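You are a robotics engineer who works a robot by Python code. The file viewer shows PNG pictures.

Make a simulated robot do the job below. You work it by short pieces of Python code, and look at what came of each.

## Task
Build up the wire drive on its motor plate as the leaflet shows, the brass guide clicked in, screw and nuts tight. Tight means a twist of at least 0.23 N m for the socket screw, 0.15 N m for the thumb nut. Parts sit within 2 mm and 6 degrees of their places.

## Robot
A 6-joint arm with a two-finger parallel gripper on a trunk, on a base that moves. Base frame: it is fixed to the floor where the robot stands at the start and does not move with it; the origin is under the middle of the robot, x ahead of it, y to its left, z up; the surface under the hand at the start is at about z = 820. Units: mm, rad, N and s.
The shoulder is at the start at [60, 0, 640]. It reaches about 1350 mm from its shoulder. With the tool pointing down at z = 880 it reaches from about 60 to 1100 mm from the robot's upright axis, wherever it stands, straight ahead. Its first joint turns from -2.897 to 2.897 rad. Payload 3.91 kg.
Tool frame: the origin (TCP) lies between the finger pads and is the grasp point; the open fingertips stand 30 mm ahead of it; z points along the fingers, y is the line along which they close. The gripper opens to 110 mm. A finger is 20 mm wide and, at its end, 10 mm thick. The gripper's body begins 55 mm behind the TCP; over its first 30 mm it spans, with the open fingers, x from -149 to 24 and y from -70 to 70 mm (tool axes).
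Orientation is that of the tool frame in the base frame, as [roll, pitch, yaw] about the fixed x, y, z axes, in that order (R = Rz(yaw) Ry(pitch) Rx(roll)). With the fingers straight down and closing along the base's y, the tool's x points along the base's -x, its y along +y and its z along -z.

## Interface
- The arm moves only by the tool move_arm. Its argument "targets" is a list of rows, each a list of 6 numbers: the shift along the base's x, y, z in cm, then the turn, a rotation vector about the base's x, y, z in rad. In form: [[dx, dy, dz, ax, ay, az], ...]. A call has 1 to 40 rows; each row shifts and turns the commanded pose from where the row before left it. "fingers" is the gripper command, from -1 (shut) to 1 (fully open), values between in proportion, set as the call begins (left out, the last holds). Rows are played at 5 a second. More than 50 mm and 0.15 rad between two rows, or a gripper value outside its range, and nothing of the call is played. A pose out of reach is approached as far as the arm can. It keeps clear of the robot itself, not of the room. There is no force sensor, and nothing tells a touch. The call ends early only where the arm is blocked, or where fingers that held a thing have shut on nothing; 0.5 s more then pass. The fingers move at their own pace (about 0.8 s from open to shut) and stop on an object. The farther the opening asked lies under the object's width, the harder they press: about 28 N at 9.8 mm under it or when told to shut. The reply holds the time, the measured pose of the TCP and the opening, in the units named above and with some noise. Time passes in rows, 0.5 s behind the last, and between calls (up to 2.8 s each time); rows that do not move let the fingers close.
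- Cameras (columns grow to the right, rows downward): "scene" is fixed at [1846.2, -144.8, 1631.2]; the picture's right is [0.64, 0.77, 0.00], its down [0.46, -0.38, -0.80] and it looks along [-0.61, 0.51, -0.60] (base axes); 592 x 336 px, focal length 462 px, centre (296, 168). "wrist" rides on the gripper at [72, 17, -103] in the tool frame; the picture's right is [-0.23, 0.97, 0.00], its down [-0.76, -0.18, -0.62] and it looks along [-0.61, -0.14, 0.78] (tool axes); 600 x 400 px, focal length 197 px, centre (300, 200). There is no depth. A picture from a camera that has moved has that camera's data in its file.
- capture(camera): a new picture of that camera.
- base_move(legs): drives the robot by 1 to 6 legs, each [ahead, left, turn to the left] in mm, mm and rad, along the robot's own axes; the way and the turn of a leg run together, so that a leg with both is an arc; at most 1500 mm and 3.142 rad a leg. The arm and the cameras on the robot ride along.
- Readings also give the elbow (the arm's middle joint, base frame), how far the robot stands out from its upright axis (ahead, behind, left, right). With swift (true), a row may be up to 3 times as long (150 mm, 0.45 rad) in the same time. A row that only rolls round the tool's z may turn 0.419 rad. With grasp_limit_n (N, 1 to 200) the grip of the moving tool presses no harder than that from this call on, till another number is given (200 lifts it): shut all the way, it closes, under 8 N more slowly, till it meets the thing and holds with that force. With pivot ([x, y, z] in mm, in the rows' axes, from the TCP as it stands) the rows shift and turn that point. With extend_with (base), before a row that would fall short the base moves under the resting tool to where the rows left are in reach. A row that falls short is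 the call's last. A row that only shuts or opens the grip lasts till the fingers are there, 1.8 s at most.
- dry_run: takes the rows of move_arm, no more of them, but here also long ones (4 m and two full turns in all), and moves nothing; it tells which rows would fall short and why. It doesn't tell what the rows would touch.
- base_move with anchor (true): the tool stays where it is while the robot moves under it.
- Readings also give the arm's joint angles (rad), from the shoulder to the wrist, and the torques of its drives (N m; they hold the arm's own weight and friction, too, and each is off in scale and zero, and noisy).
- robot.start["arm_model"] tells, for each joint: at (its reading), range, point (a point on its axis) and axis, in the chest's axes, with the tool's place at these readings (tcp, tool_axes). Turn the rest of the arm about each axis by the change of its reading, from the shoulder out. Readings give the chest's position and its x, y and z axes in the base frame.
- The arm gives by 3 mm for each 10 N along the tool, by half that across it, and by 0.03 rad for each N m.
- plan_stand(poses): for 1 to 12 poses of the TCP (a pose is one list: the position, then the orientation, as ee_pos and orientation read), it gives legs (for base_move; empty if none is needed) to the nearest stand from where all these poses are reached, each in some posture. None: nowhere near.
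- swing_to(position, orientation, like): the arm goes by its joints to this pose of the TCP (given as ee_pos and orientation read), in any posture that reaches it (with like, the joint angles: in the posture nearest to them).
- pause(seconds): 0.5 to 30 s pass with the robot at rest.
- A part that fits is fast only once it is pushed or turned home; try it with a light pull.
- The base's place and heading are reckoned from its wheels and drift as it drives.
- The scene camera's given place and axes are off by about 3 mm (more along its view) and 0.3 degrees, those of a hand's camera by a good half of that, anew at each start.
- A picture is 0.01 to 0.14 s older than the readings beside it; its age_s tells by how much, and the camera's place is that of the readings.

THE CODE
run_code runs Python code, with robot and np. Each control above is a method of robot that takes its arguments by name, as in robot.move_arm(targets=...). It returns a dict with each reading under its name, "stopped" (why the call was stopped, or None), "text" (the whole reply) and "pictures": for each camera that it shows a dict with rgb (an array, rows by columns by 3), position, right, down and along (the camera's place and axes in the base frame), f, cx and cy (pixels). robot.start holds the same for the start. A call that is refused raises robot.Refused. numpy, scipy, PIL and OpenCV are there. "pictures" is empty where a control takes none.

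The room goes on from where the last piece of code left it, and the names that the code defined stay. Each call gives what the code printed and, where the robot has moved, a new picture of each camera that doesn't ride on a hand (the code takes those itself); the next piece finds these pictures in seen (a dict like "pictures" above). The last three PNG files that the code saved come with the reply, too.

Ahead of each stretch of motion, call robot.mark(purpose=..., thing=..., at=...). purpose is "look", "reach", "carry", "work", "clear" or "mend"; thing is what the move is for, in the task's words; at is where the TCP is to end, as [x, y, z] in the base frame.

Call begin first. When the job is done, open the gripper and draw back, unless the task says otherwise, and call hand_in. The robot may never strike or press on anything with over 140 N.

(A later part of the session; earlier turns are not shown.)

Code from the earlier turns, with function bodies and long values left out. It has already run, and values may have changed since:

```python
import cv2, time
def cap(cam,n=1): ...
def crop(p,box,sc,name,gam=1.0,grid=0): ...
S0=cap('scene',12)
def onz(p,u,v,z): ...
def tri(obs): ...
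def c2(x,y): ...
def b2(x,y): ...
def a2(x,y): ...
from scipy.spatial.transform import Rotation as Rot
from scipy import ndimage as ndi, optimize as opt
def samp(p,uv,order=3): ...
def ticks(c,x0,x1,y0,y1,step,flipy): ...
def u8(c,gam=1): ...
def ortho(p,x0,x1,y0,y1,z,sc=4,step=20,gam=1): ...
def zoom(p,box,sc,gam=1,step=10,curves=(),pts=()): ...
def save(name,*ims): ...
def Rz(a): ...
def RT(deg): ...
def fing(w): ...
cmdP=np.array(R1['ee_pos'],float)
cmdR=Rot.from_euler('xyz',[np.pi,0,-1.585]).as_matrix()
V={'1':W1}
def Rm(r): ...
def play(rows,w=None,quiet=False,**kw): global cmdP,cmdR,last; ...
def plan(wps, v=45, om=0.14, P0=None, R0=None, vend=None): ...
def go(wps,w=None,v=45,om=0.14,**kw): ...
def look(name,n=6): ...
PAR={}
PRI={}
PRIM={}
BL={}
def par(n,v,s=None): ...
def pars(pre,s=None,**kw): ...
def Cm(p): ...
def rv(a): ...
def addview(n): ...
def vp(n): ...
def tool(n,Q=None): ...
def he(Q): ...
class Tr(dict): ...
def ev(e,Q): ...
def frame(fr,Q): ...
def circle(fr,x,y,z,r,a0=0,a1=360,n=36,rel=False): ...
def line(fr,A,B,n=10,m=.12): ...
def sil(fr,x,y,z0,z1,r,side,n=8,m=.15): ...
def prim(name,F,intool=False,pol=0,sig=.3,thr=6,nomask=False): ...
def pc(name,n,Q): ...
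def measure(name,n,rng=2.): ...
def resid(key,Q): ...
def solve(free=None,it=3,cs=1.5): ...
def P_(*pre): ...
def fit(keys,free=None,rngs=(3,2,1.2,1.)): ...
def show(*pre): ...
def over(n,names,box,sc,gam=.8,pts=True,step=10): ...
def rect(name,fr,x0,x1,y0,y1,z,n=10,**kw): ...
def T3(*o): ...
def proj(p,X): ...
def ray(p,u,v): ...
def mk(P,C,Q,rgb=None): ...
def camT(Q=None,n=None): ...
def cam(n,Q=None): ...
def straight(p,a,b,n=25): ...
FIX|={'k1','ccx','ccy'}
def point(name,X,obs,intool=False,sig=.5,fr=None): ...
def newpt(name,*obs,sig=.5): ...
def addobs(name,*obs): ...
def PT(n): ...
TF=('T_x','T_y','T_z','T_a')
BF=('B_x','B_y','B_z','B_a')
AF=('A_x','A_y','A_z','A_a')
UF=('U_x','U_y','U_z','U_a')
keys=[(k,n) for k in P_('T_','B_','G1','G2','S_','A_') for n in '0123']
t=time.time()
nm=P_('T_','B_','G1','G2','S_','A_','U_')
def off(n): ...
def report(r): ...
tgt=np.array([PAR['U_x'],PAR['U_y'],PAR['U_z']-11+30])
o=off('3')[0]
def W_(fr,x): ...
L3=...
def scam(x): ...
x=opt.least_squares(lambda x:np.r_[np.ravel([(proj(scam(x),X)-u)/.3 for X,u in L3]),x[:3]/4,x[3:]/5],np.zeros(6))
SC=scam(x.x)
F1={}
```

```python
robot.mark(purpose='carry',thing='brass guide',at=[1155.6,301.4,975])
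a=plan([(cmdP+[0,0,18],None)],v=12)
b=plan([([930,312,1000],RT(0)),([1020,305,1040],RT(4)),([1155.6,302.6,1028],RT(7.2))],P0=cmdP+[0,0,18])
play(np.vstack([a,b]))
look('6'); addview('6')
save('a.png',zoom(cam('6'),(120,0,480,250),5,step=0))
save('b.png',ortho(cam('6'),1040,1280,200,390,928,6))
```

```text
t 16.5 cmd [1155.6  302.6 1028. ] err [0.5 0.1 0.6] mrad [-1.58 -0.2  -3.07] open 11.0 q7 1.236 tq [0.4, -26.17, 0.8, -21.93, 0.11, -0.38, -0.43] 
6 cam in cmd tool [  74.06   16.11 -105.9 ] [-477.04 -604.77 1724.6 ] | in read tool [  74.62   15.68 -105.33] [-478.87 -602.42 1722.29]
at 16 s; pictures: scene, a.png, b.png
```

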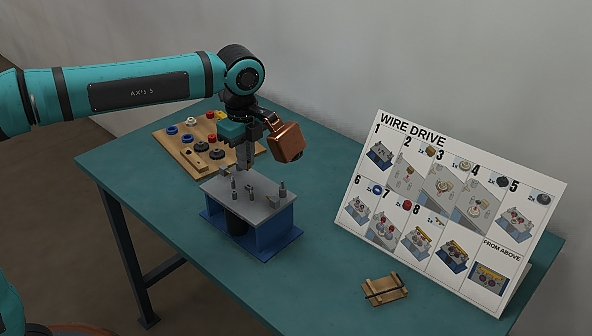

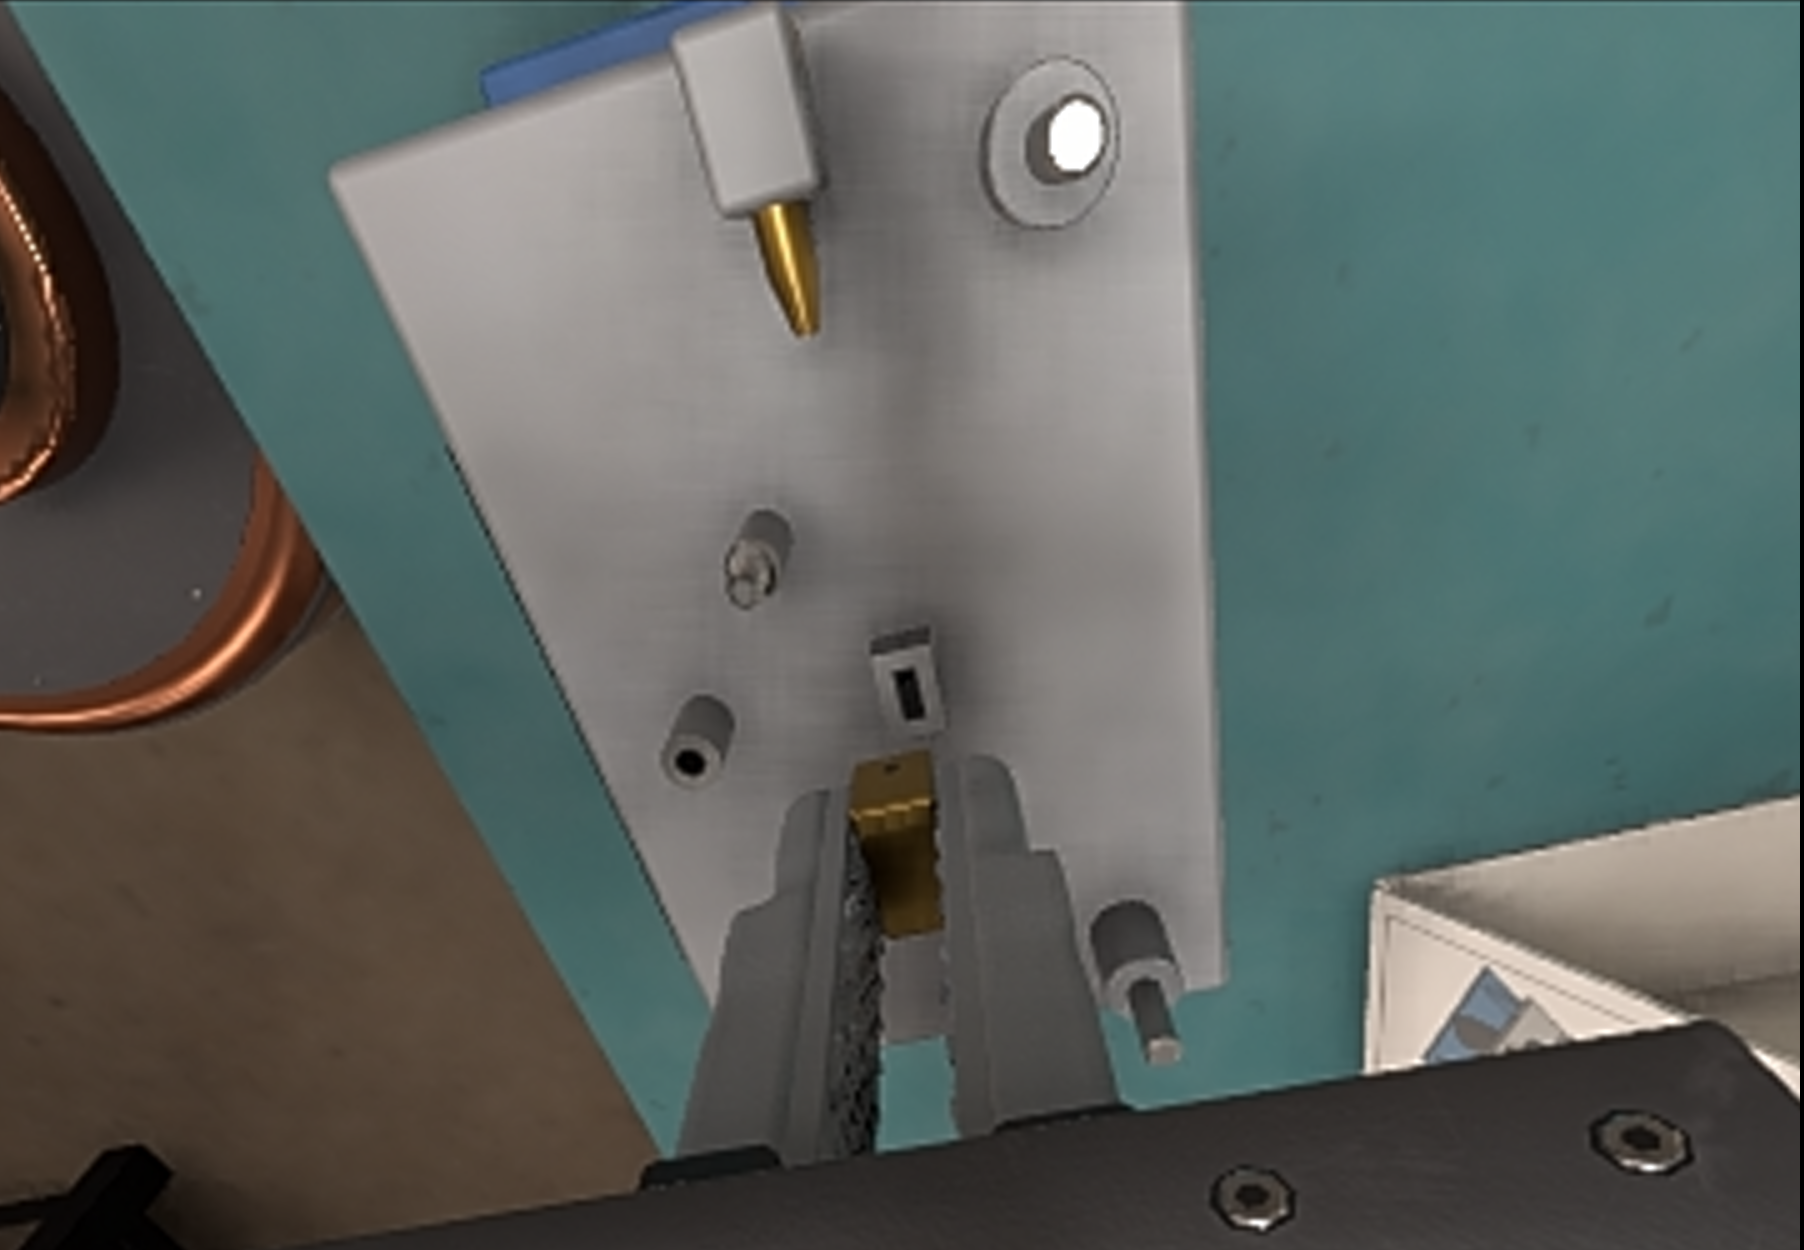

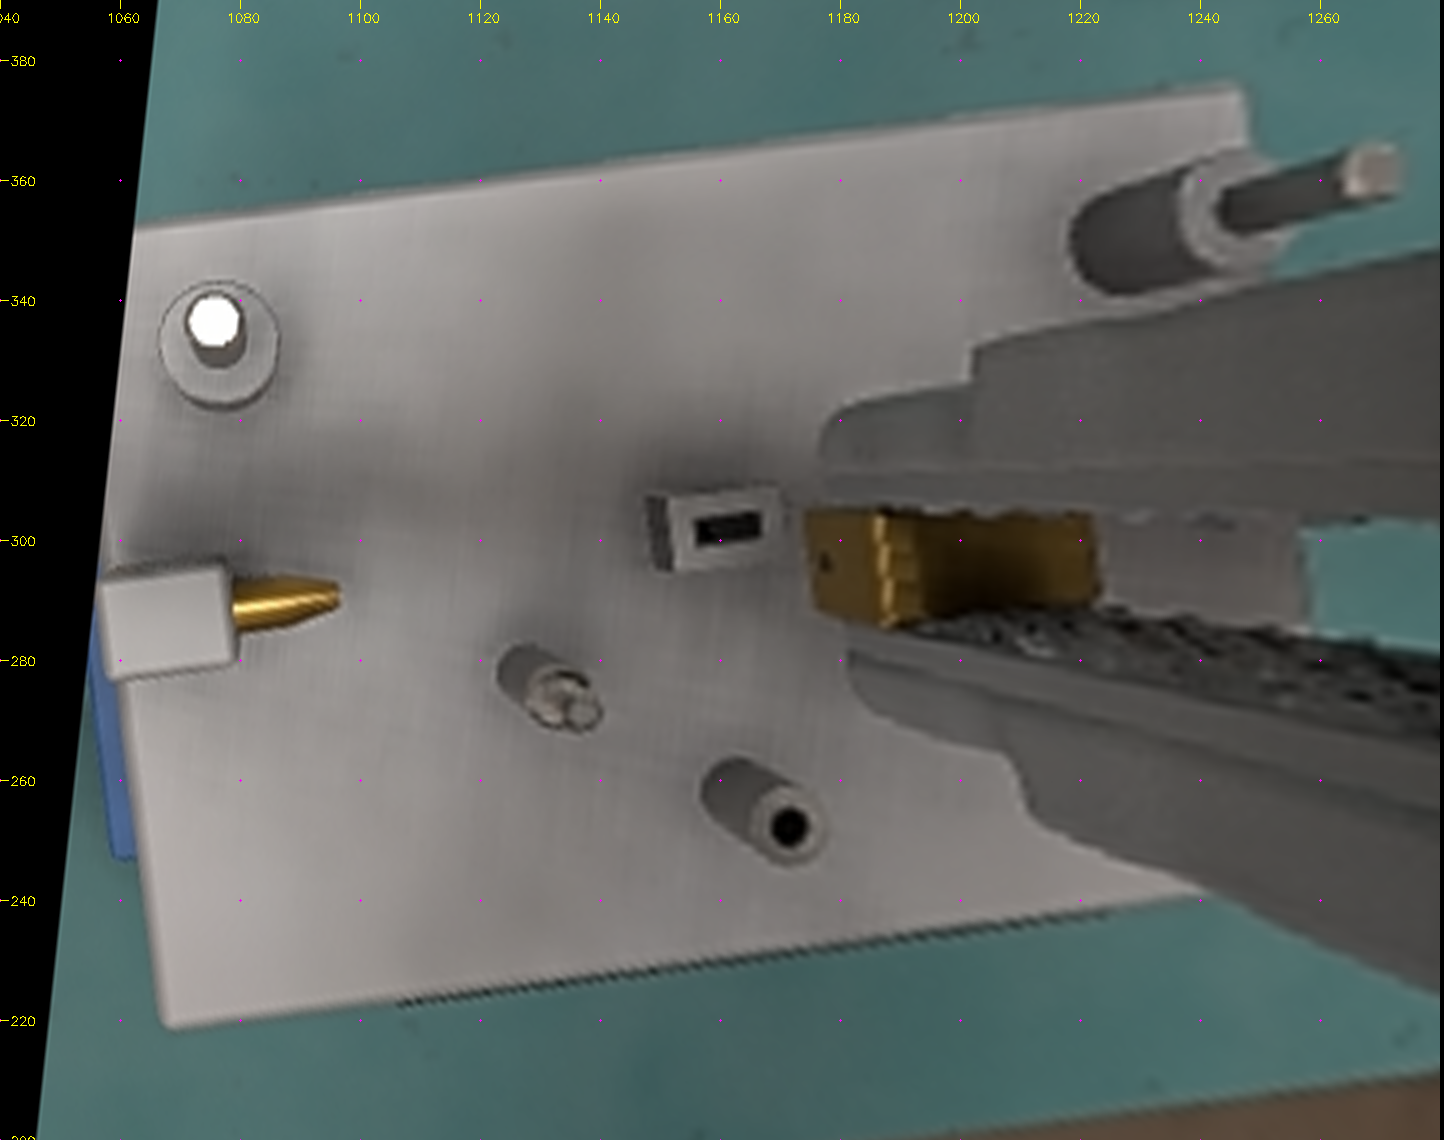

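```python
pars('M_',x=1156.5,y=301.6,z=928,a=7.1); MF=('M_x','M_y','M_z','M_a')
pars('m_',kL=5.3,kW=2.4,kz=11,oL=8.5,oW=5.8,sy=-44,sr=6,sz=22,sh=3,dx=32,dy=-20.5,dr=5,dz=22,dt=34,px=(75,.15),py=37,pr=9,pz=22,qr=4,qz=46,L=96,y0=-71,y1=63,ez=(-1,.5),ez2=(-7,2))
rect('Mk',MF,'-m_kL','m_kL','-m_kW','m_kW','m_kz',n=6,thr=15)
prim('Mo1',line(MF,('-m_oL',-5,'m_kz'),('-m_oL',5,'m_kz'),6),thr=10); prim('Mo2',line(MF,('-m_oL',-5,0),('-m_oL',5,0),6),thr=10)
prim('Msh',circle(MF,0,'m_sy','m_sz','m_sh',n=20),thr=15)
def cyl(name,fr,x,y,z0,z1,r,base=True,**kw):
    prim(name+'l',sil(fr,x,y,z0,z1,r,1),**kw); prim(name+'r',sil(fr,x,y,z0,z1,r,-1),**kw)
    if base: prim(name+'b',circle(fr,x,y,z0,r,-85,85,16,True),**kw)
cyl('Ms',MF,0,'m_sy',0,'m_sz','m_sr')
for i,s in ((1,'-'),(2,'')):
    cyl('Md%d'%i,MF,s+'m_dx','m_dy',0,22,'m_dr')
    cyl('Mp%d'%i,MF,s+'m_px','m_py',0,22,'m_pr')
    cyl('Mq%d'%i,MF,s+'m_px','m_py','m_pz',44,'m_qr')
prim('MeN',line(MF,(94,'m_y1','m_ez'),(-94,'m_y1','m_ez'),30,.03),thr=10)
prim('MeS',line(MF,(-94,'m_y0','m_ez'),(94,'m_y0','m_ez'),30,.03),thr=10,sig=.5)
K1=P_('Mk','Mo','Ms','Md','Mp','Mq','MeN'); K6=P_('Mk','Mo','Ms','Md1','Mp1b','Mq1b','Mp2','Mq2','Me','B_S')
fit([(k,'1') for k in K1]+[(k,'6') for k in K6],rngs=(2.5,2,1.5,1.2,1))
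show('he','M_','m_'); print(off('6'),tool('6')[0])
save('a.png',over('6',K6,(220,0,400,230),6,step=0)); save('b.png',over('1',K1,(0,110,160,220),8,step=0))
```

```text
he0=-1.25(0.35)  he3=-0.19(0.83)  he1=-1.74(0.21)  he4=2.63(0.90)  he2=1.56(0.74)  he5=0.01(1.52)  M_x=1156.38(0.56)  M_y=302.27(0.42)  M_z=929.64(0.86)  M_a=7.27(0.09)  m_kL=5.14(0.18)  m_kW=2.18(0.10)  m_kz=10.55(0.21)  m_oL=8.81(0.13)  m_oW=5.80(20.00)  m_sy=-44.40(0.14)  m_sr=5.86(0.07)  m_sz=20.06(0.21)  m_sh=2.75(0.11)  m_dx=31.97(0.14)  m_dy=-20.43(0.13)  m_dr=4.90(0.06)  m_dz=22.00(20.00)  m_dt=34.00(20.00)  m_px=75.04(0.12)  m_py=37.62(0.12)  m_pr=8.76(0.06)  m_pz=19.01(0.31)  m_qr=3.72(0.06)  m_qz=46.00(20.00)  m_L=96.00(20.00)  m_y0=-71.47(0.29)  m_y1=60.98(0.18)  m_ez=-1.04(0.50)  m_ez2=-7.00(2.00)
(array([-0.64, -0.59,  2.03]), array([-0.82,  0.24, -3.6 ])) [1154.96  302.01 1030.03]
at 16 s; pictures: a.png, b.png
```

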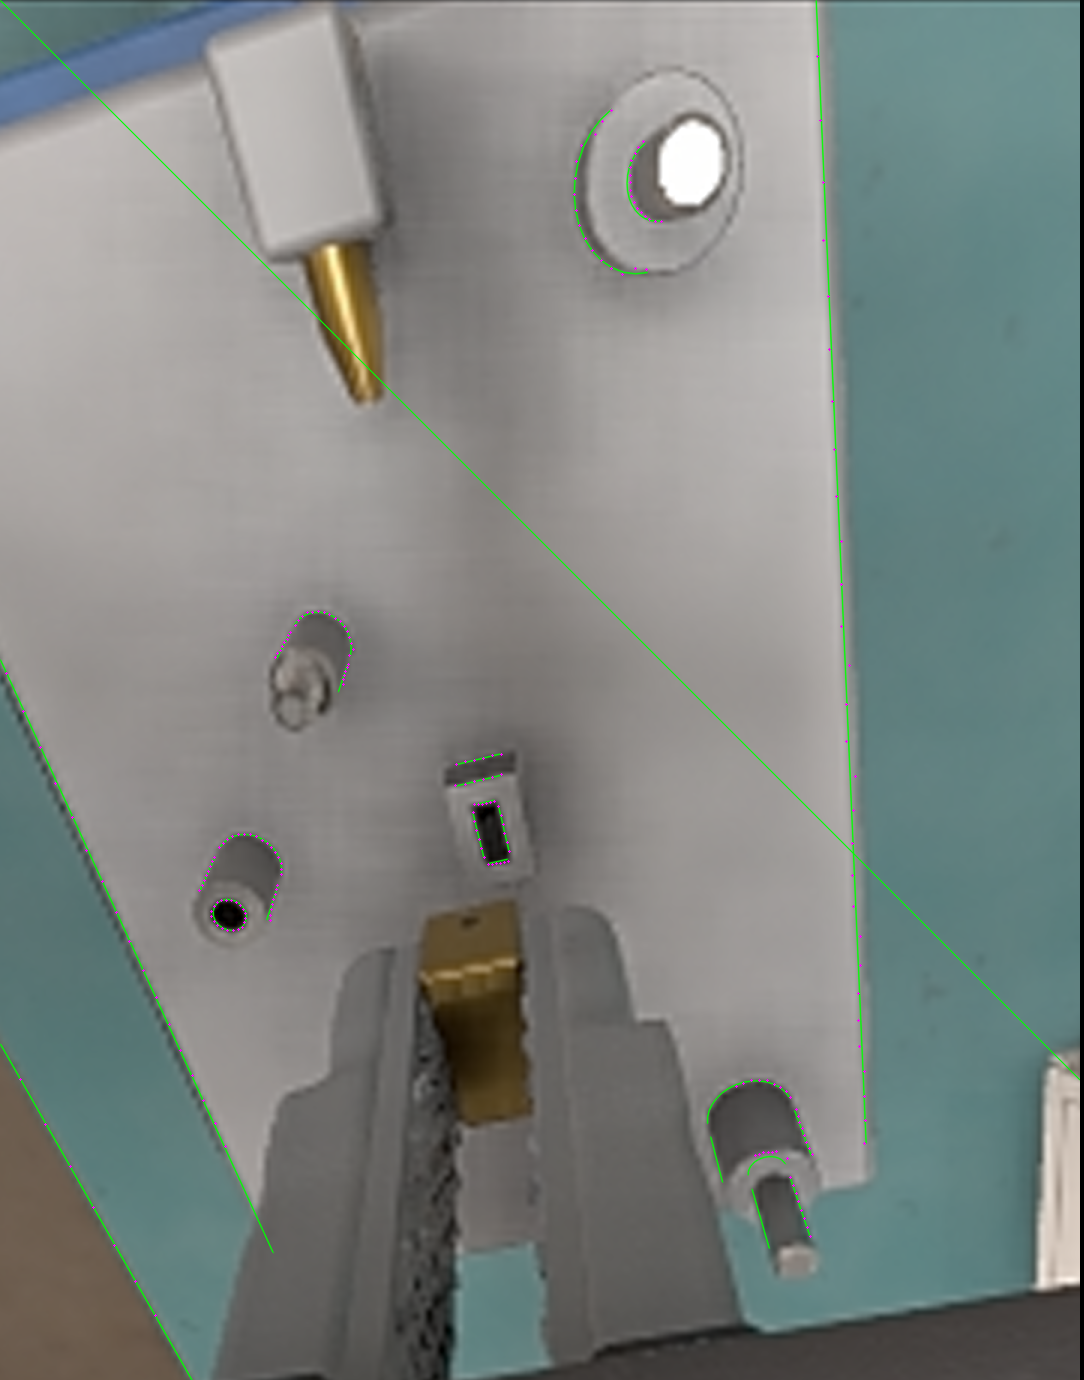

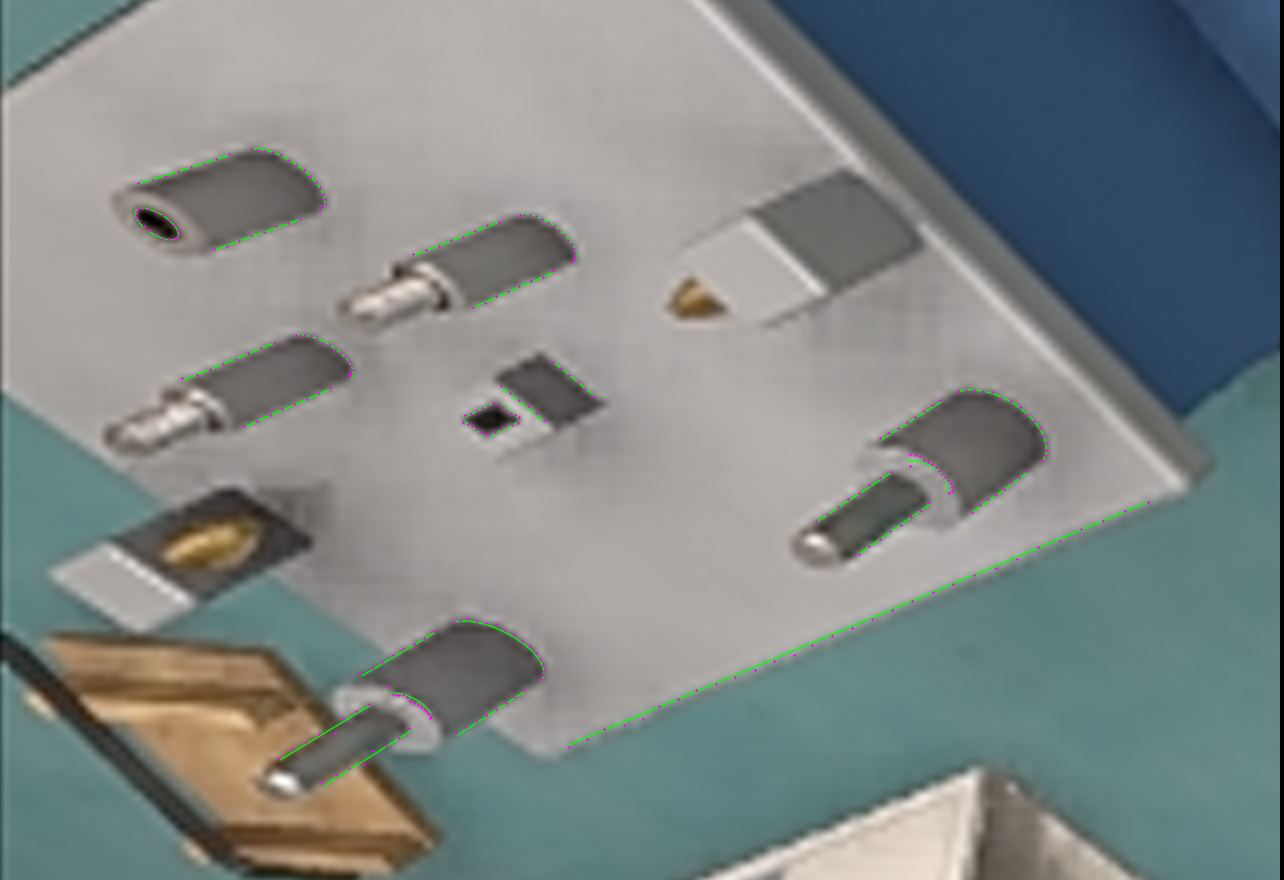

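```python
import inspect
def measure(name,n,rng=2.):
    pr=PRIM[name]; Q=Tr(PAR); c=pc(name,n,Q); X=pr['F'](Q,c); u=proj(c,X); t=proj(c,pr['F'](Q,c,1e-3))-u
    t/=np.linalg.norm(t,axis=1)[:,None]+1e-12; nr=np.stack([t[:,1],-t[:,0]],1)
    ok=(u[:,0]>1)&(u[:,0]<598)&(u[:,1]>1)&(u[:,1]<398)&((X-c['position'])@c['along']>10)
    ui=np.clip(np.nan_to_num(u),0,[599,399]).astype(int)
    if not pr['nomask']: ok&=V[n]['mask' if pr['intool'] or 'mask2' not in V[n] else 'mask2'][ui[:,1],ui[:,0]]>0
    BL.pop((name,n),None)
    if ok.sum()<2: return
    s=np.arange(-rng-2,rng+2.01,.1); u=np.clip(u,-50,700)
    if 'lin' not in V[n]: V[n]['lin']=((V[n]['rgb']+8)**1.7).astype(np.float32)
    cl={'rgb':V[n]['lin']}
    I=np.mean([samp(cl,u[:,None]+o*t[:,None]+s[None,:,None]*nr[:,None]) for o in (-.4,0,.4)],0)
    I=I/(1.7*np.maximum(I.mean((1,2),keepdims=True),30)**(.7/1.7))
    G=ndi.gaussian_filter1d(I,4.5,axis=1,order=1)*10
    if 'ch' in pr: g=abs(G@np.array(pr['ch']))
    else: g=np.linalg.norm(G,axis=2)/1.73 if not pr['pol'] else pr['pol']*G.mean(2)
    pk=np.zeros_like(g,bool); pk[:,1:-1]=(g[:,1:-1]>g[:,:-2])&(g[:,1:-1]>=g[:,2:]); pk&=abs(s)<=rng
    sc=np.where(pk,g*np.exp(-.5*(s/rng)**2),-1); k=sc.argmax(1); ar=np.arange(len(k)); ok&=(sc[ar,k]>0)&(g[ar,k]>pr['thr'])
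    k=np.clip(k,1,len(s)-2); a,b,cc=g[ar,k-1],g[ar,k],g[ar,k+1]; off=s[k]+.1*.5*(a-cc)/(a-2*b+cc-1e-9)
    if ok.sum()<2: return
    sp=np.linalg.norm(np.gradient(u,axis=0),axis=1)
    BL[(name,n)]=dict(e=(u+off[:,None]*nr)[ok],nr=nr[ok],ok=ok,used=sorted(Q.used),w=(np.sqrt(np.clip(sp/2.5,.02,1))/pr['sig'])[ok])
def over(n,names,box,sc,gam=.8,pts=True,step=0):
    im=zoom(cam(n),box,sc,gam,step)
    for nm in names:
        c=pc(nm,n,PAR); X=PRIM[nm]['F'](PAR,c); X=X[(X-c['position'])@c['along']>30]
        if len(X)<2: continue
        q=(proj(c,X)-box[:2])*sc-.5
        cv2.polylines(im,[np.round(np.clip(q,-9e4,9e4)*16).astype(np.int32)],False,(0,255,0),1,cv2.LINE_AA,4)
        if pts and (nm,n) in BL:
            for e in (BL[(nm,n)]['e']-box[:2])*sc: cv2.circle(im,(int(e[0]),int(e[1])),1,(255,0,255),-1)
    return im
def hide(n,pts,intool=True):
    m=V[n].get('mask2',V[n]['mask']).copy(); c=camT() if intool else cam(n)
    cv2.fillConvexPoly(m,cv2.convexHull(proj(c,np.array(pts,float)).astype(np.int32)),0); V[n]['mask2']=m
def cylpts(r,z0,z1,x=0,y=0): return [[x+r*np.cos(a),y+r*np.sin(a),z] for a in np.linspace(0,6.3,24) for z in (z0,z1)]
def boxpts(x,y,z): return [[a,b,c] for a in x for b in y for c in z]
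def inM(P): O,R=frame(MF,PAR); return R.T@(np.array(P)-O)
def psi(R): return np.degrees(np.arctan2(-R[1,0],-R[0,0]))
PRIM['MeN']['ch']=(-1,.5,.5); PRIM['MeN']['thr']=4; PAR['m_y1']=62.5
o,ro=off('6')
go([(W_(MF,(0,0,59.5))-o,RT(7.27+.2))],v=16)
look('7'); addview('7'); hide('7',boxpts((-13,13),(-8,8),(18,37)))
K7=P_('Mk','Mo','Ms','Md1','Mp2','Mq2','Me','B_S')
fit([(k,'7') for k in K7],free=vp('7'),rngs=(2,1.5))
def allkeys(): return [k for k in BL if not k[0].startswith('p_')]
fit(allkeys(),rngs=(1.5,1))
show('he','M_','m_','U_','G_','T_z','S_'); print(off('7'),inM(tool('7')[0]),psi(tool('7')[1]))
P,R=tool('5'); print('guide in tool',R.T@(W_(UF,(0,0,0))-P))
c=camT(PAR,'7')
save('a.png',over('7',K7,(200,80,400,240),5),zoom(c,(275,135,325,195),14,.8,curves=[np.array([[11,-6,19.3],[11,-6,35.3],[11,6,35.3],[11,6,19.3],[11,-6,19.3],[-11,-6,19.3],[-11,6,19.3],[11,6,19.3]]),np.array([[11,0,19.3],[11,0,35.3]])]))
```

```text
t 17.6 cmd [1157.02  302.86  987.12] err [ 0.28 -0.76  2.38] mrad [-4.42 -1.59  1.21] open 11.0 q7 1.222 tq [1.04, -26.61, 0.79, -20.2, 0.08, -0.16, -0.26] 
7 cam in cmd tool [  72.48   17.31 -104.78] [-475.74 -603.66 1721.47] | in read tool [  72.54   17.72 -102.56] [-477.81 -599.51 1724.48]
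he0=-1.18(0.34)  he3=0.56(0.81)  he1=-1.58(0.20)  he4=1.82(0.85)  he2=1.68(0.74)  he5=0.08(1.32)  T_z=830.86(0.80)  G_z=853.25(0.86)  G_r=11.09(0.03)  G_h=5.15(0.02)  S_x=822.33(0.33)  S_y=316.86(0.26)  S_z=848.58(0.85)  S_r=9.06(0.03)  U_x=883.08(0.42)  U_y=314.53(0.24)  U_z=862.22(0.92)  U_a=-1.79(0.46)  U_L=10.80(0.08)  U_W=5.31(0.06)  U_H=16.14(0.29)  M_x=1156.47(0.48)  M_y=302.17(0.34)  M_z=930.03(0.82)  M_a=7.26(0.08)  m_kL=5.26(0.16)  m_kW=2.27(0.10)  m_kz=10.51(0.18)  m_oL=8.92(0.10)  m_oW=5.80(20.00)  m_sy=-44.27(0.13)  m_sr=5.94(0.05)  m_sz=20.02(0.17)  m_sh=2.92(0.07)  m_dx=31.93(0.11)  m_dy=-20.32(0.12)  m_dr=4.94(0.05)  m_dz=22.00(20.00)  m_dt=34.00(20.00)  m_px=74.93(0.11)  m_py=37.62(0.12)  m_pr=8.91(0.06)  m_pz=18.93(0.33)  m_qr=3.80(0.06)  m_qz=46.00(20.00)  m_L=96.00(20.00)  m_y0=-71.14(0.28)  m_y1=61.88(0.18)  m_ez=-0.91(0.48)  m_ez2=-7.00(2.00)
(array([-0.03, -0.28,  1.84]), array([-3.23,  0.06,  0.97])) [ 0.57  0.34 58.93] 7.525701386333771
guide in tool [ 0.16 -0.22 19.34]
at 18 s; pictures: scene, a.png
```

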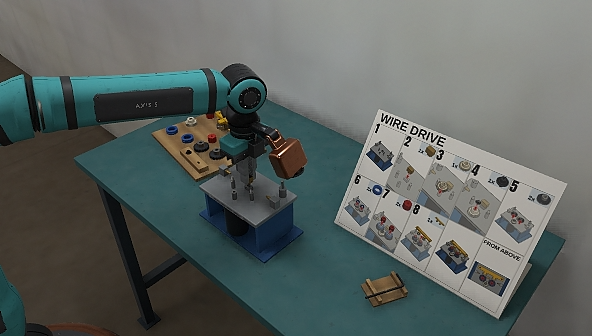

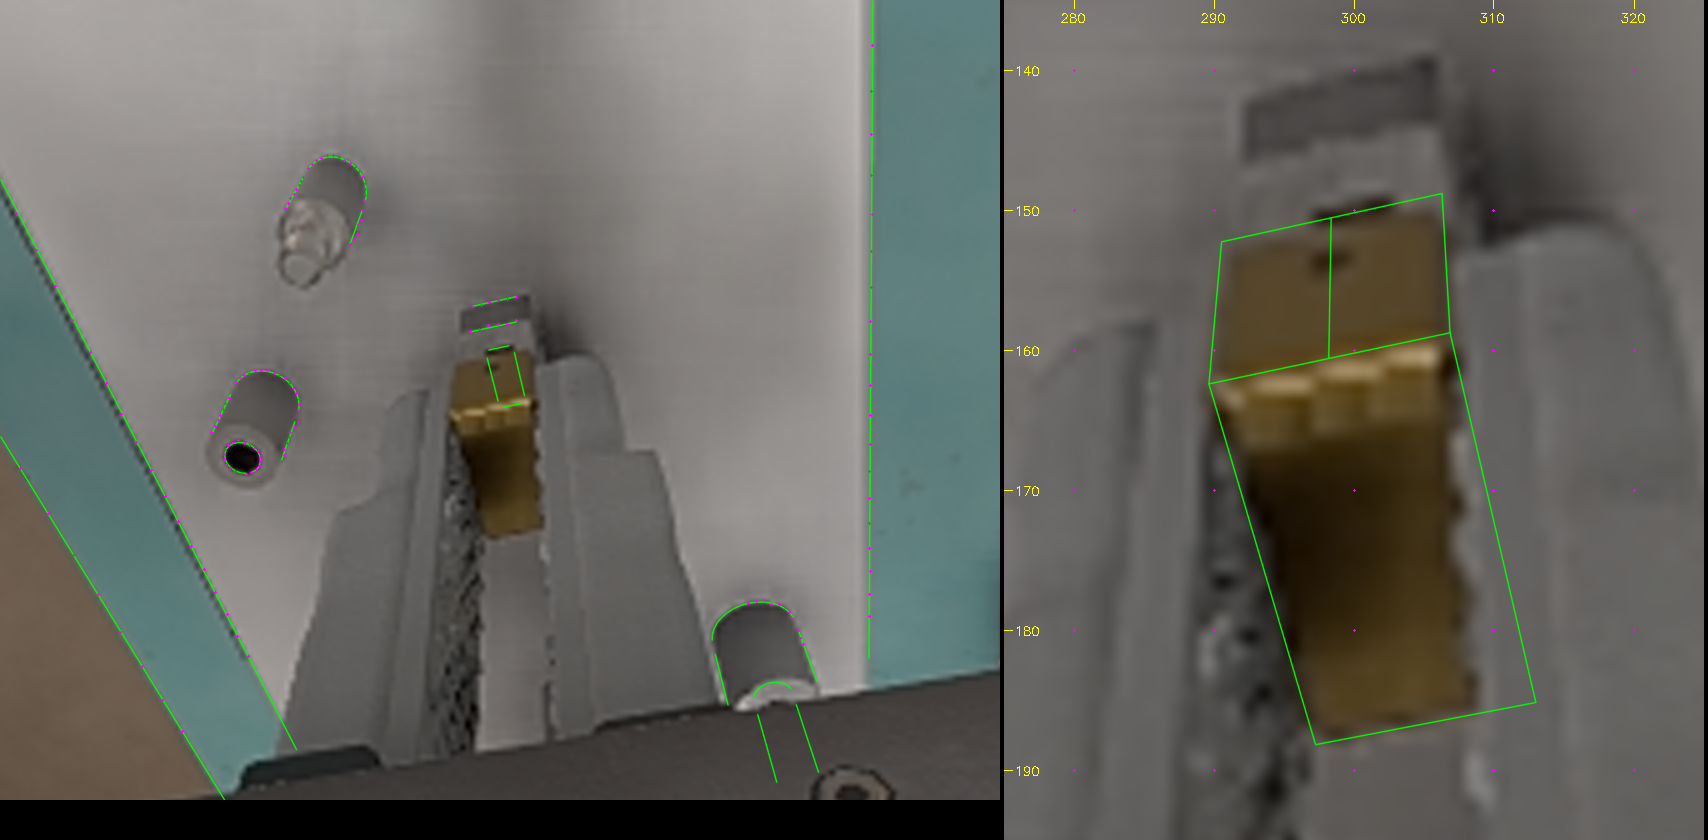

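```python
RM=frame(MF,PAR)[1]
def dM(x,y,z): return RM@np.array([x,y,z],float)
def loc(n,K,hid=None,quiet=False,rngs=(2.5,1.5,1)):
    p=cap('wrist',6); p['r']=last; p['cmdP']=cmdP.copy(); p['cmdR']=cmdR.copy(); V[n]=p; addview(n)
    for h in (hid or []): hide(n,h)
    for h in WH: hide(n,h,False)
    fit([(k,n) for k in K],free=vp(n),rngs=rngs)
    rr=np.concatenate([resid((k,n),PAR) for k in K if (k,n) in BL]+[[0]]); P,R=tool(n)
    if not quiet: print(n,'P',P,'inM',inM(P),'psi %.2f'%psi(R),'off',*off(n),'n',len(rr),'mad %.2f'%np.median(abs(rr)))
WH=[]
HG=[boxpts((-13,13),(-8,8),(18,37))]
go([(cmdP+dM(-.7,-.2,-2),RT(7.3)),(cmdP+dM(-.7,-.2,-13.5),None)],v=3)
loc('8',K7,HG)
gc=[np.array([[11,-6,19.3],[11,-6,35.3],[11,6,35.3],[11,6,19.3],[11,-6,19.3],[-11,-6,19.3],[-11,6,19.3],[11,6,19.3]])]
save('a.png',over('8',K7,(200,80,400,240),4),zoom(camT(PAR,'8'),(275,135,325,195),11,.8,curves=gc))
```

```text
t 19.3 cmd [1156.35  302.57  973.62] err [ 0.75 -0.57  2.38] mrad [-1.19 -3.18  3.18] open 11.0 q7 1.225 tq [-0.1, -26.02, 3.08, -19.64, 0.62, 0.61, -0.5] 
8 P [1156.76  302.05  976.32] inM [ 0.27 -0.15 46.29] psi 7.45 off [ 0.41 -0.52  2.71] [ 0.12 -2.73  2.62] n 155 mad 0.09
at 19 s; pictures: scene, a.png
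```

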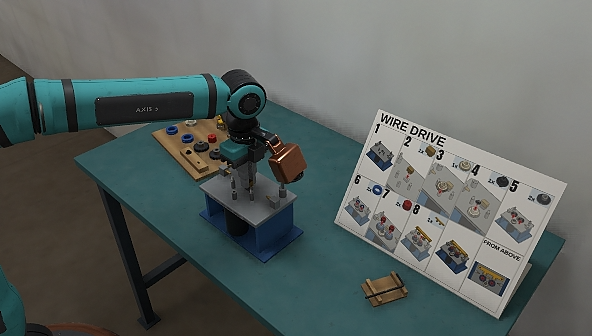

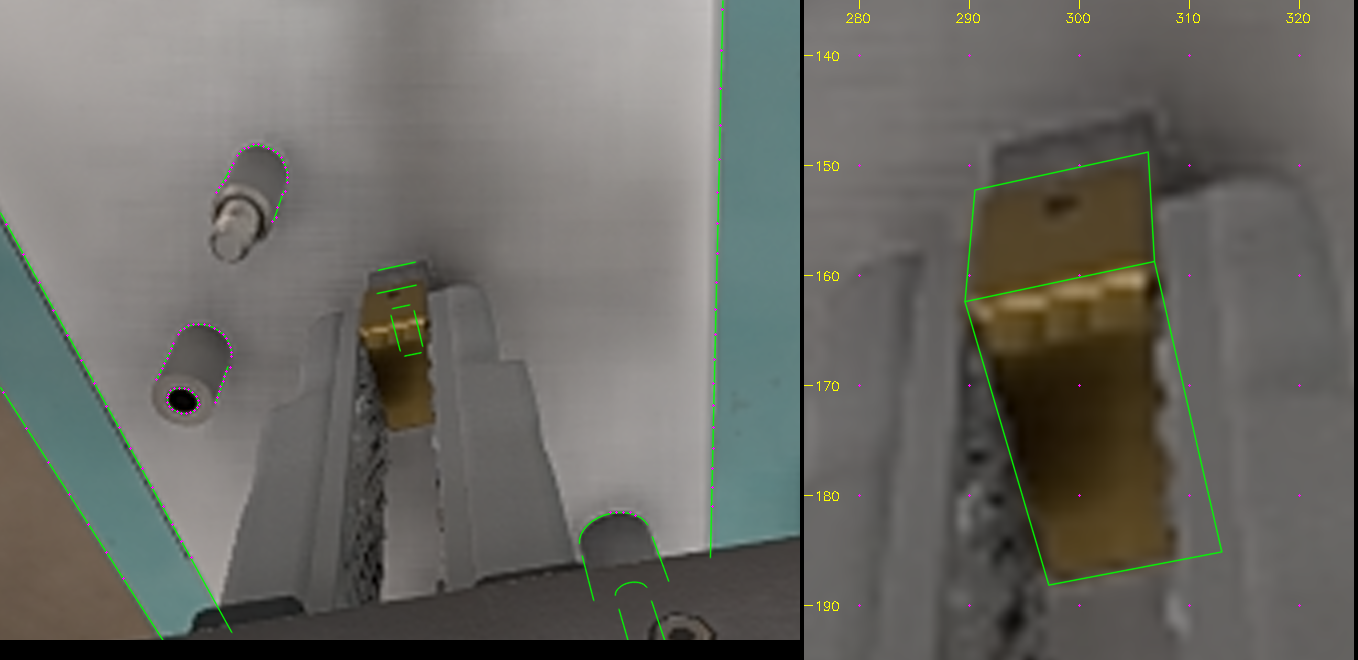

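```python
robot.mark(purpose='work',thing='brass guide',at=[1156.5,302.2,975])
go([(cmdP+[0,0,-7],None)],v=2.5)
loc('9',K7,HG)
save('a.png',over('9',K7,(200,80,400,240),4),zoom(camT(PAR,'9'),(275,135,325,195),11,.8,curves=gc))
```

```text
t 20.4 cmd [1156.35  302.57  966.62] err [0.85 0.63 7.88] mrad [ 3.21 -4.63  2.19] open 11.0 q7 1.223 tq [-0.36, -17.24, 1.14, -11.27, 0.66, 0.59, -0.41] 
9 P [1156.91  302.26  974.88] inM [ 0.45  0.04 44.85] psi 7.48 off [ 0.56 -0.31  8.26] [ 2.31 -3.43  3.16] n 151 mad 0.08
at 20 s; pictures: scene, a.png
```

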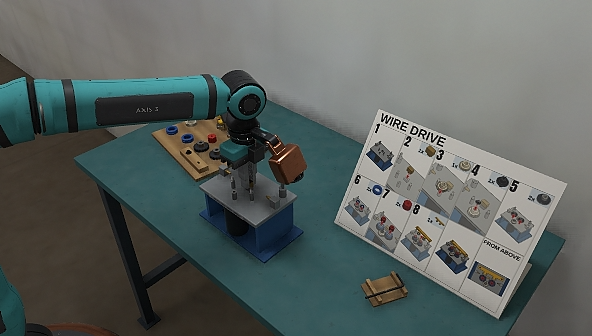

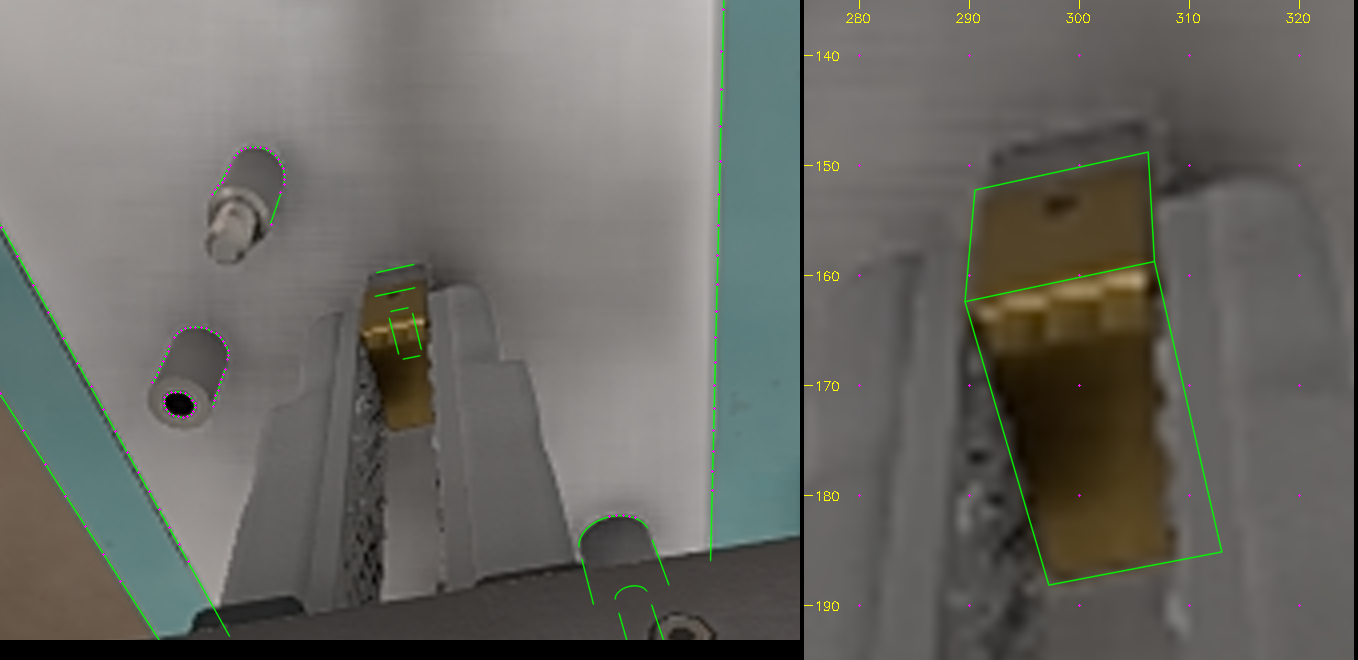

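```python
go([(cmdP+[0,0,8.4],None)],v=4)
loc('10',K7,HG)
save('a.png',over('10',K7,(200,80,400,240),4),zoom(camT(PAR,'10'),(275,135,325,195),11,.8,curves=gc))
```

```text
t 21.5 cmd [1156.35  302.57  975.02] err [ 0.85  0.73 -0.52] mrad [-2.19 -3.31  3.18] open 11.0 q7 1.223 tq [-1.39, -29.69, 1.08, -22.59, 0.72, 0.37, -0.31] 
10 P [1156.95  302.36  974.85] inM [ 0.49  0.13 44.82] psi 7.47 off [ 0.6  -0.21 -0.17] [-0.18 -2.74  2.93] n 153 mad 0.09
at 22 s; pictures: scene, a.png
```

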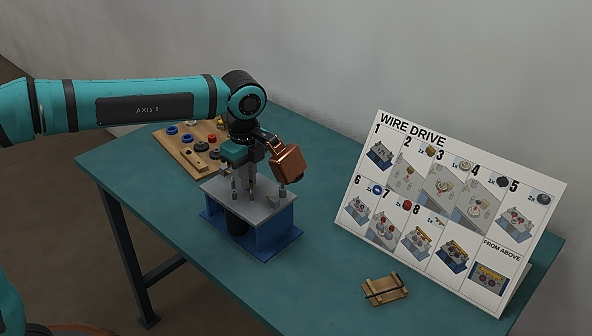

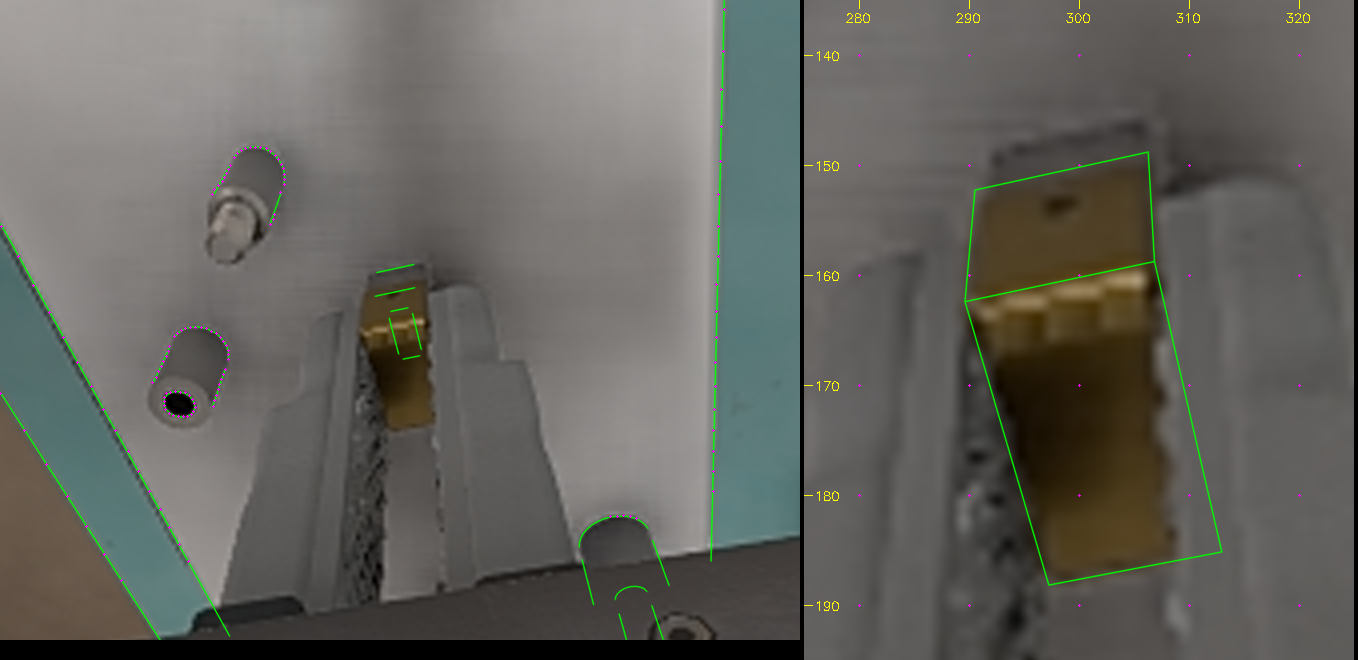

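```python
robot.mark(purpose='clear',thing='brass guide',at=[1156,302,1020])
play([[0,0,-2,0,0,0],[0]*6],w=42)
wh=onz(cam('1'),379.4,134.9,852); print(wh)
robot.mark(purpose='reach',thing='white pinion',at=[wh[0],wh[1],873])
go([(cmdP+[0,0,50],None),([1000,325,1030],RT(22)),([720,400,975],RT(53)),([wh[0],wh[1]+1.3,918],RT(60))])
KT=P_('T_S','T_E','T_W','B_S','B_W','G1','G2','S_','A_')
loc('11',KT)
save('a.png',over('11',KT,(0,0,600,260),3))
save('b.png',ortho(cam('11'),wh[0]-35,wh[0]+35,wh[1]-35,wh[1]+35,852,12,10))
```

```text
t 22.2 cmd [1156.35  302.57  973.02] err [-0.15 -0.17  1.38] mrad [-2.19 -3.31  3.18] open 42.1 q7 1.225 tq [0.52, -25.04, 2.22, -21.4, 0.31, -0.09, -0.25] 
[662.74 415.21 852.  ]
t 26.7 cmd [662.74 416.51 918.  ] err [ 1.36 -1.51  2.  ] mrad [-0.3  -0.51  1.4 ] open 42.1 q7 1.014 tq [1.64, -44.39, 2.3, -21.65, 0.23, 0.24, -0.35] 
11 P [663.02 415.12 920.12] inM [-475.23  174.39   -9.91] psi 60.06 off [ 0.28 -1.39  2.12] [-1.45  1.06  1.07] n 254 mad 0.12
at 27 s; pictures: scene, a.png, b.png
```

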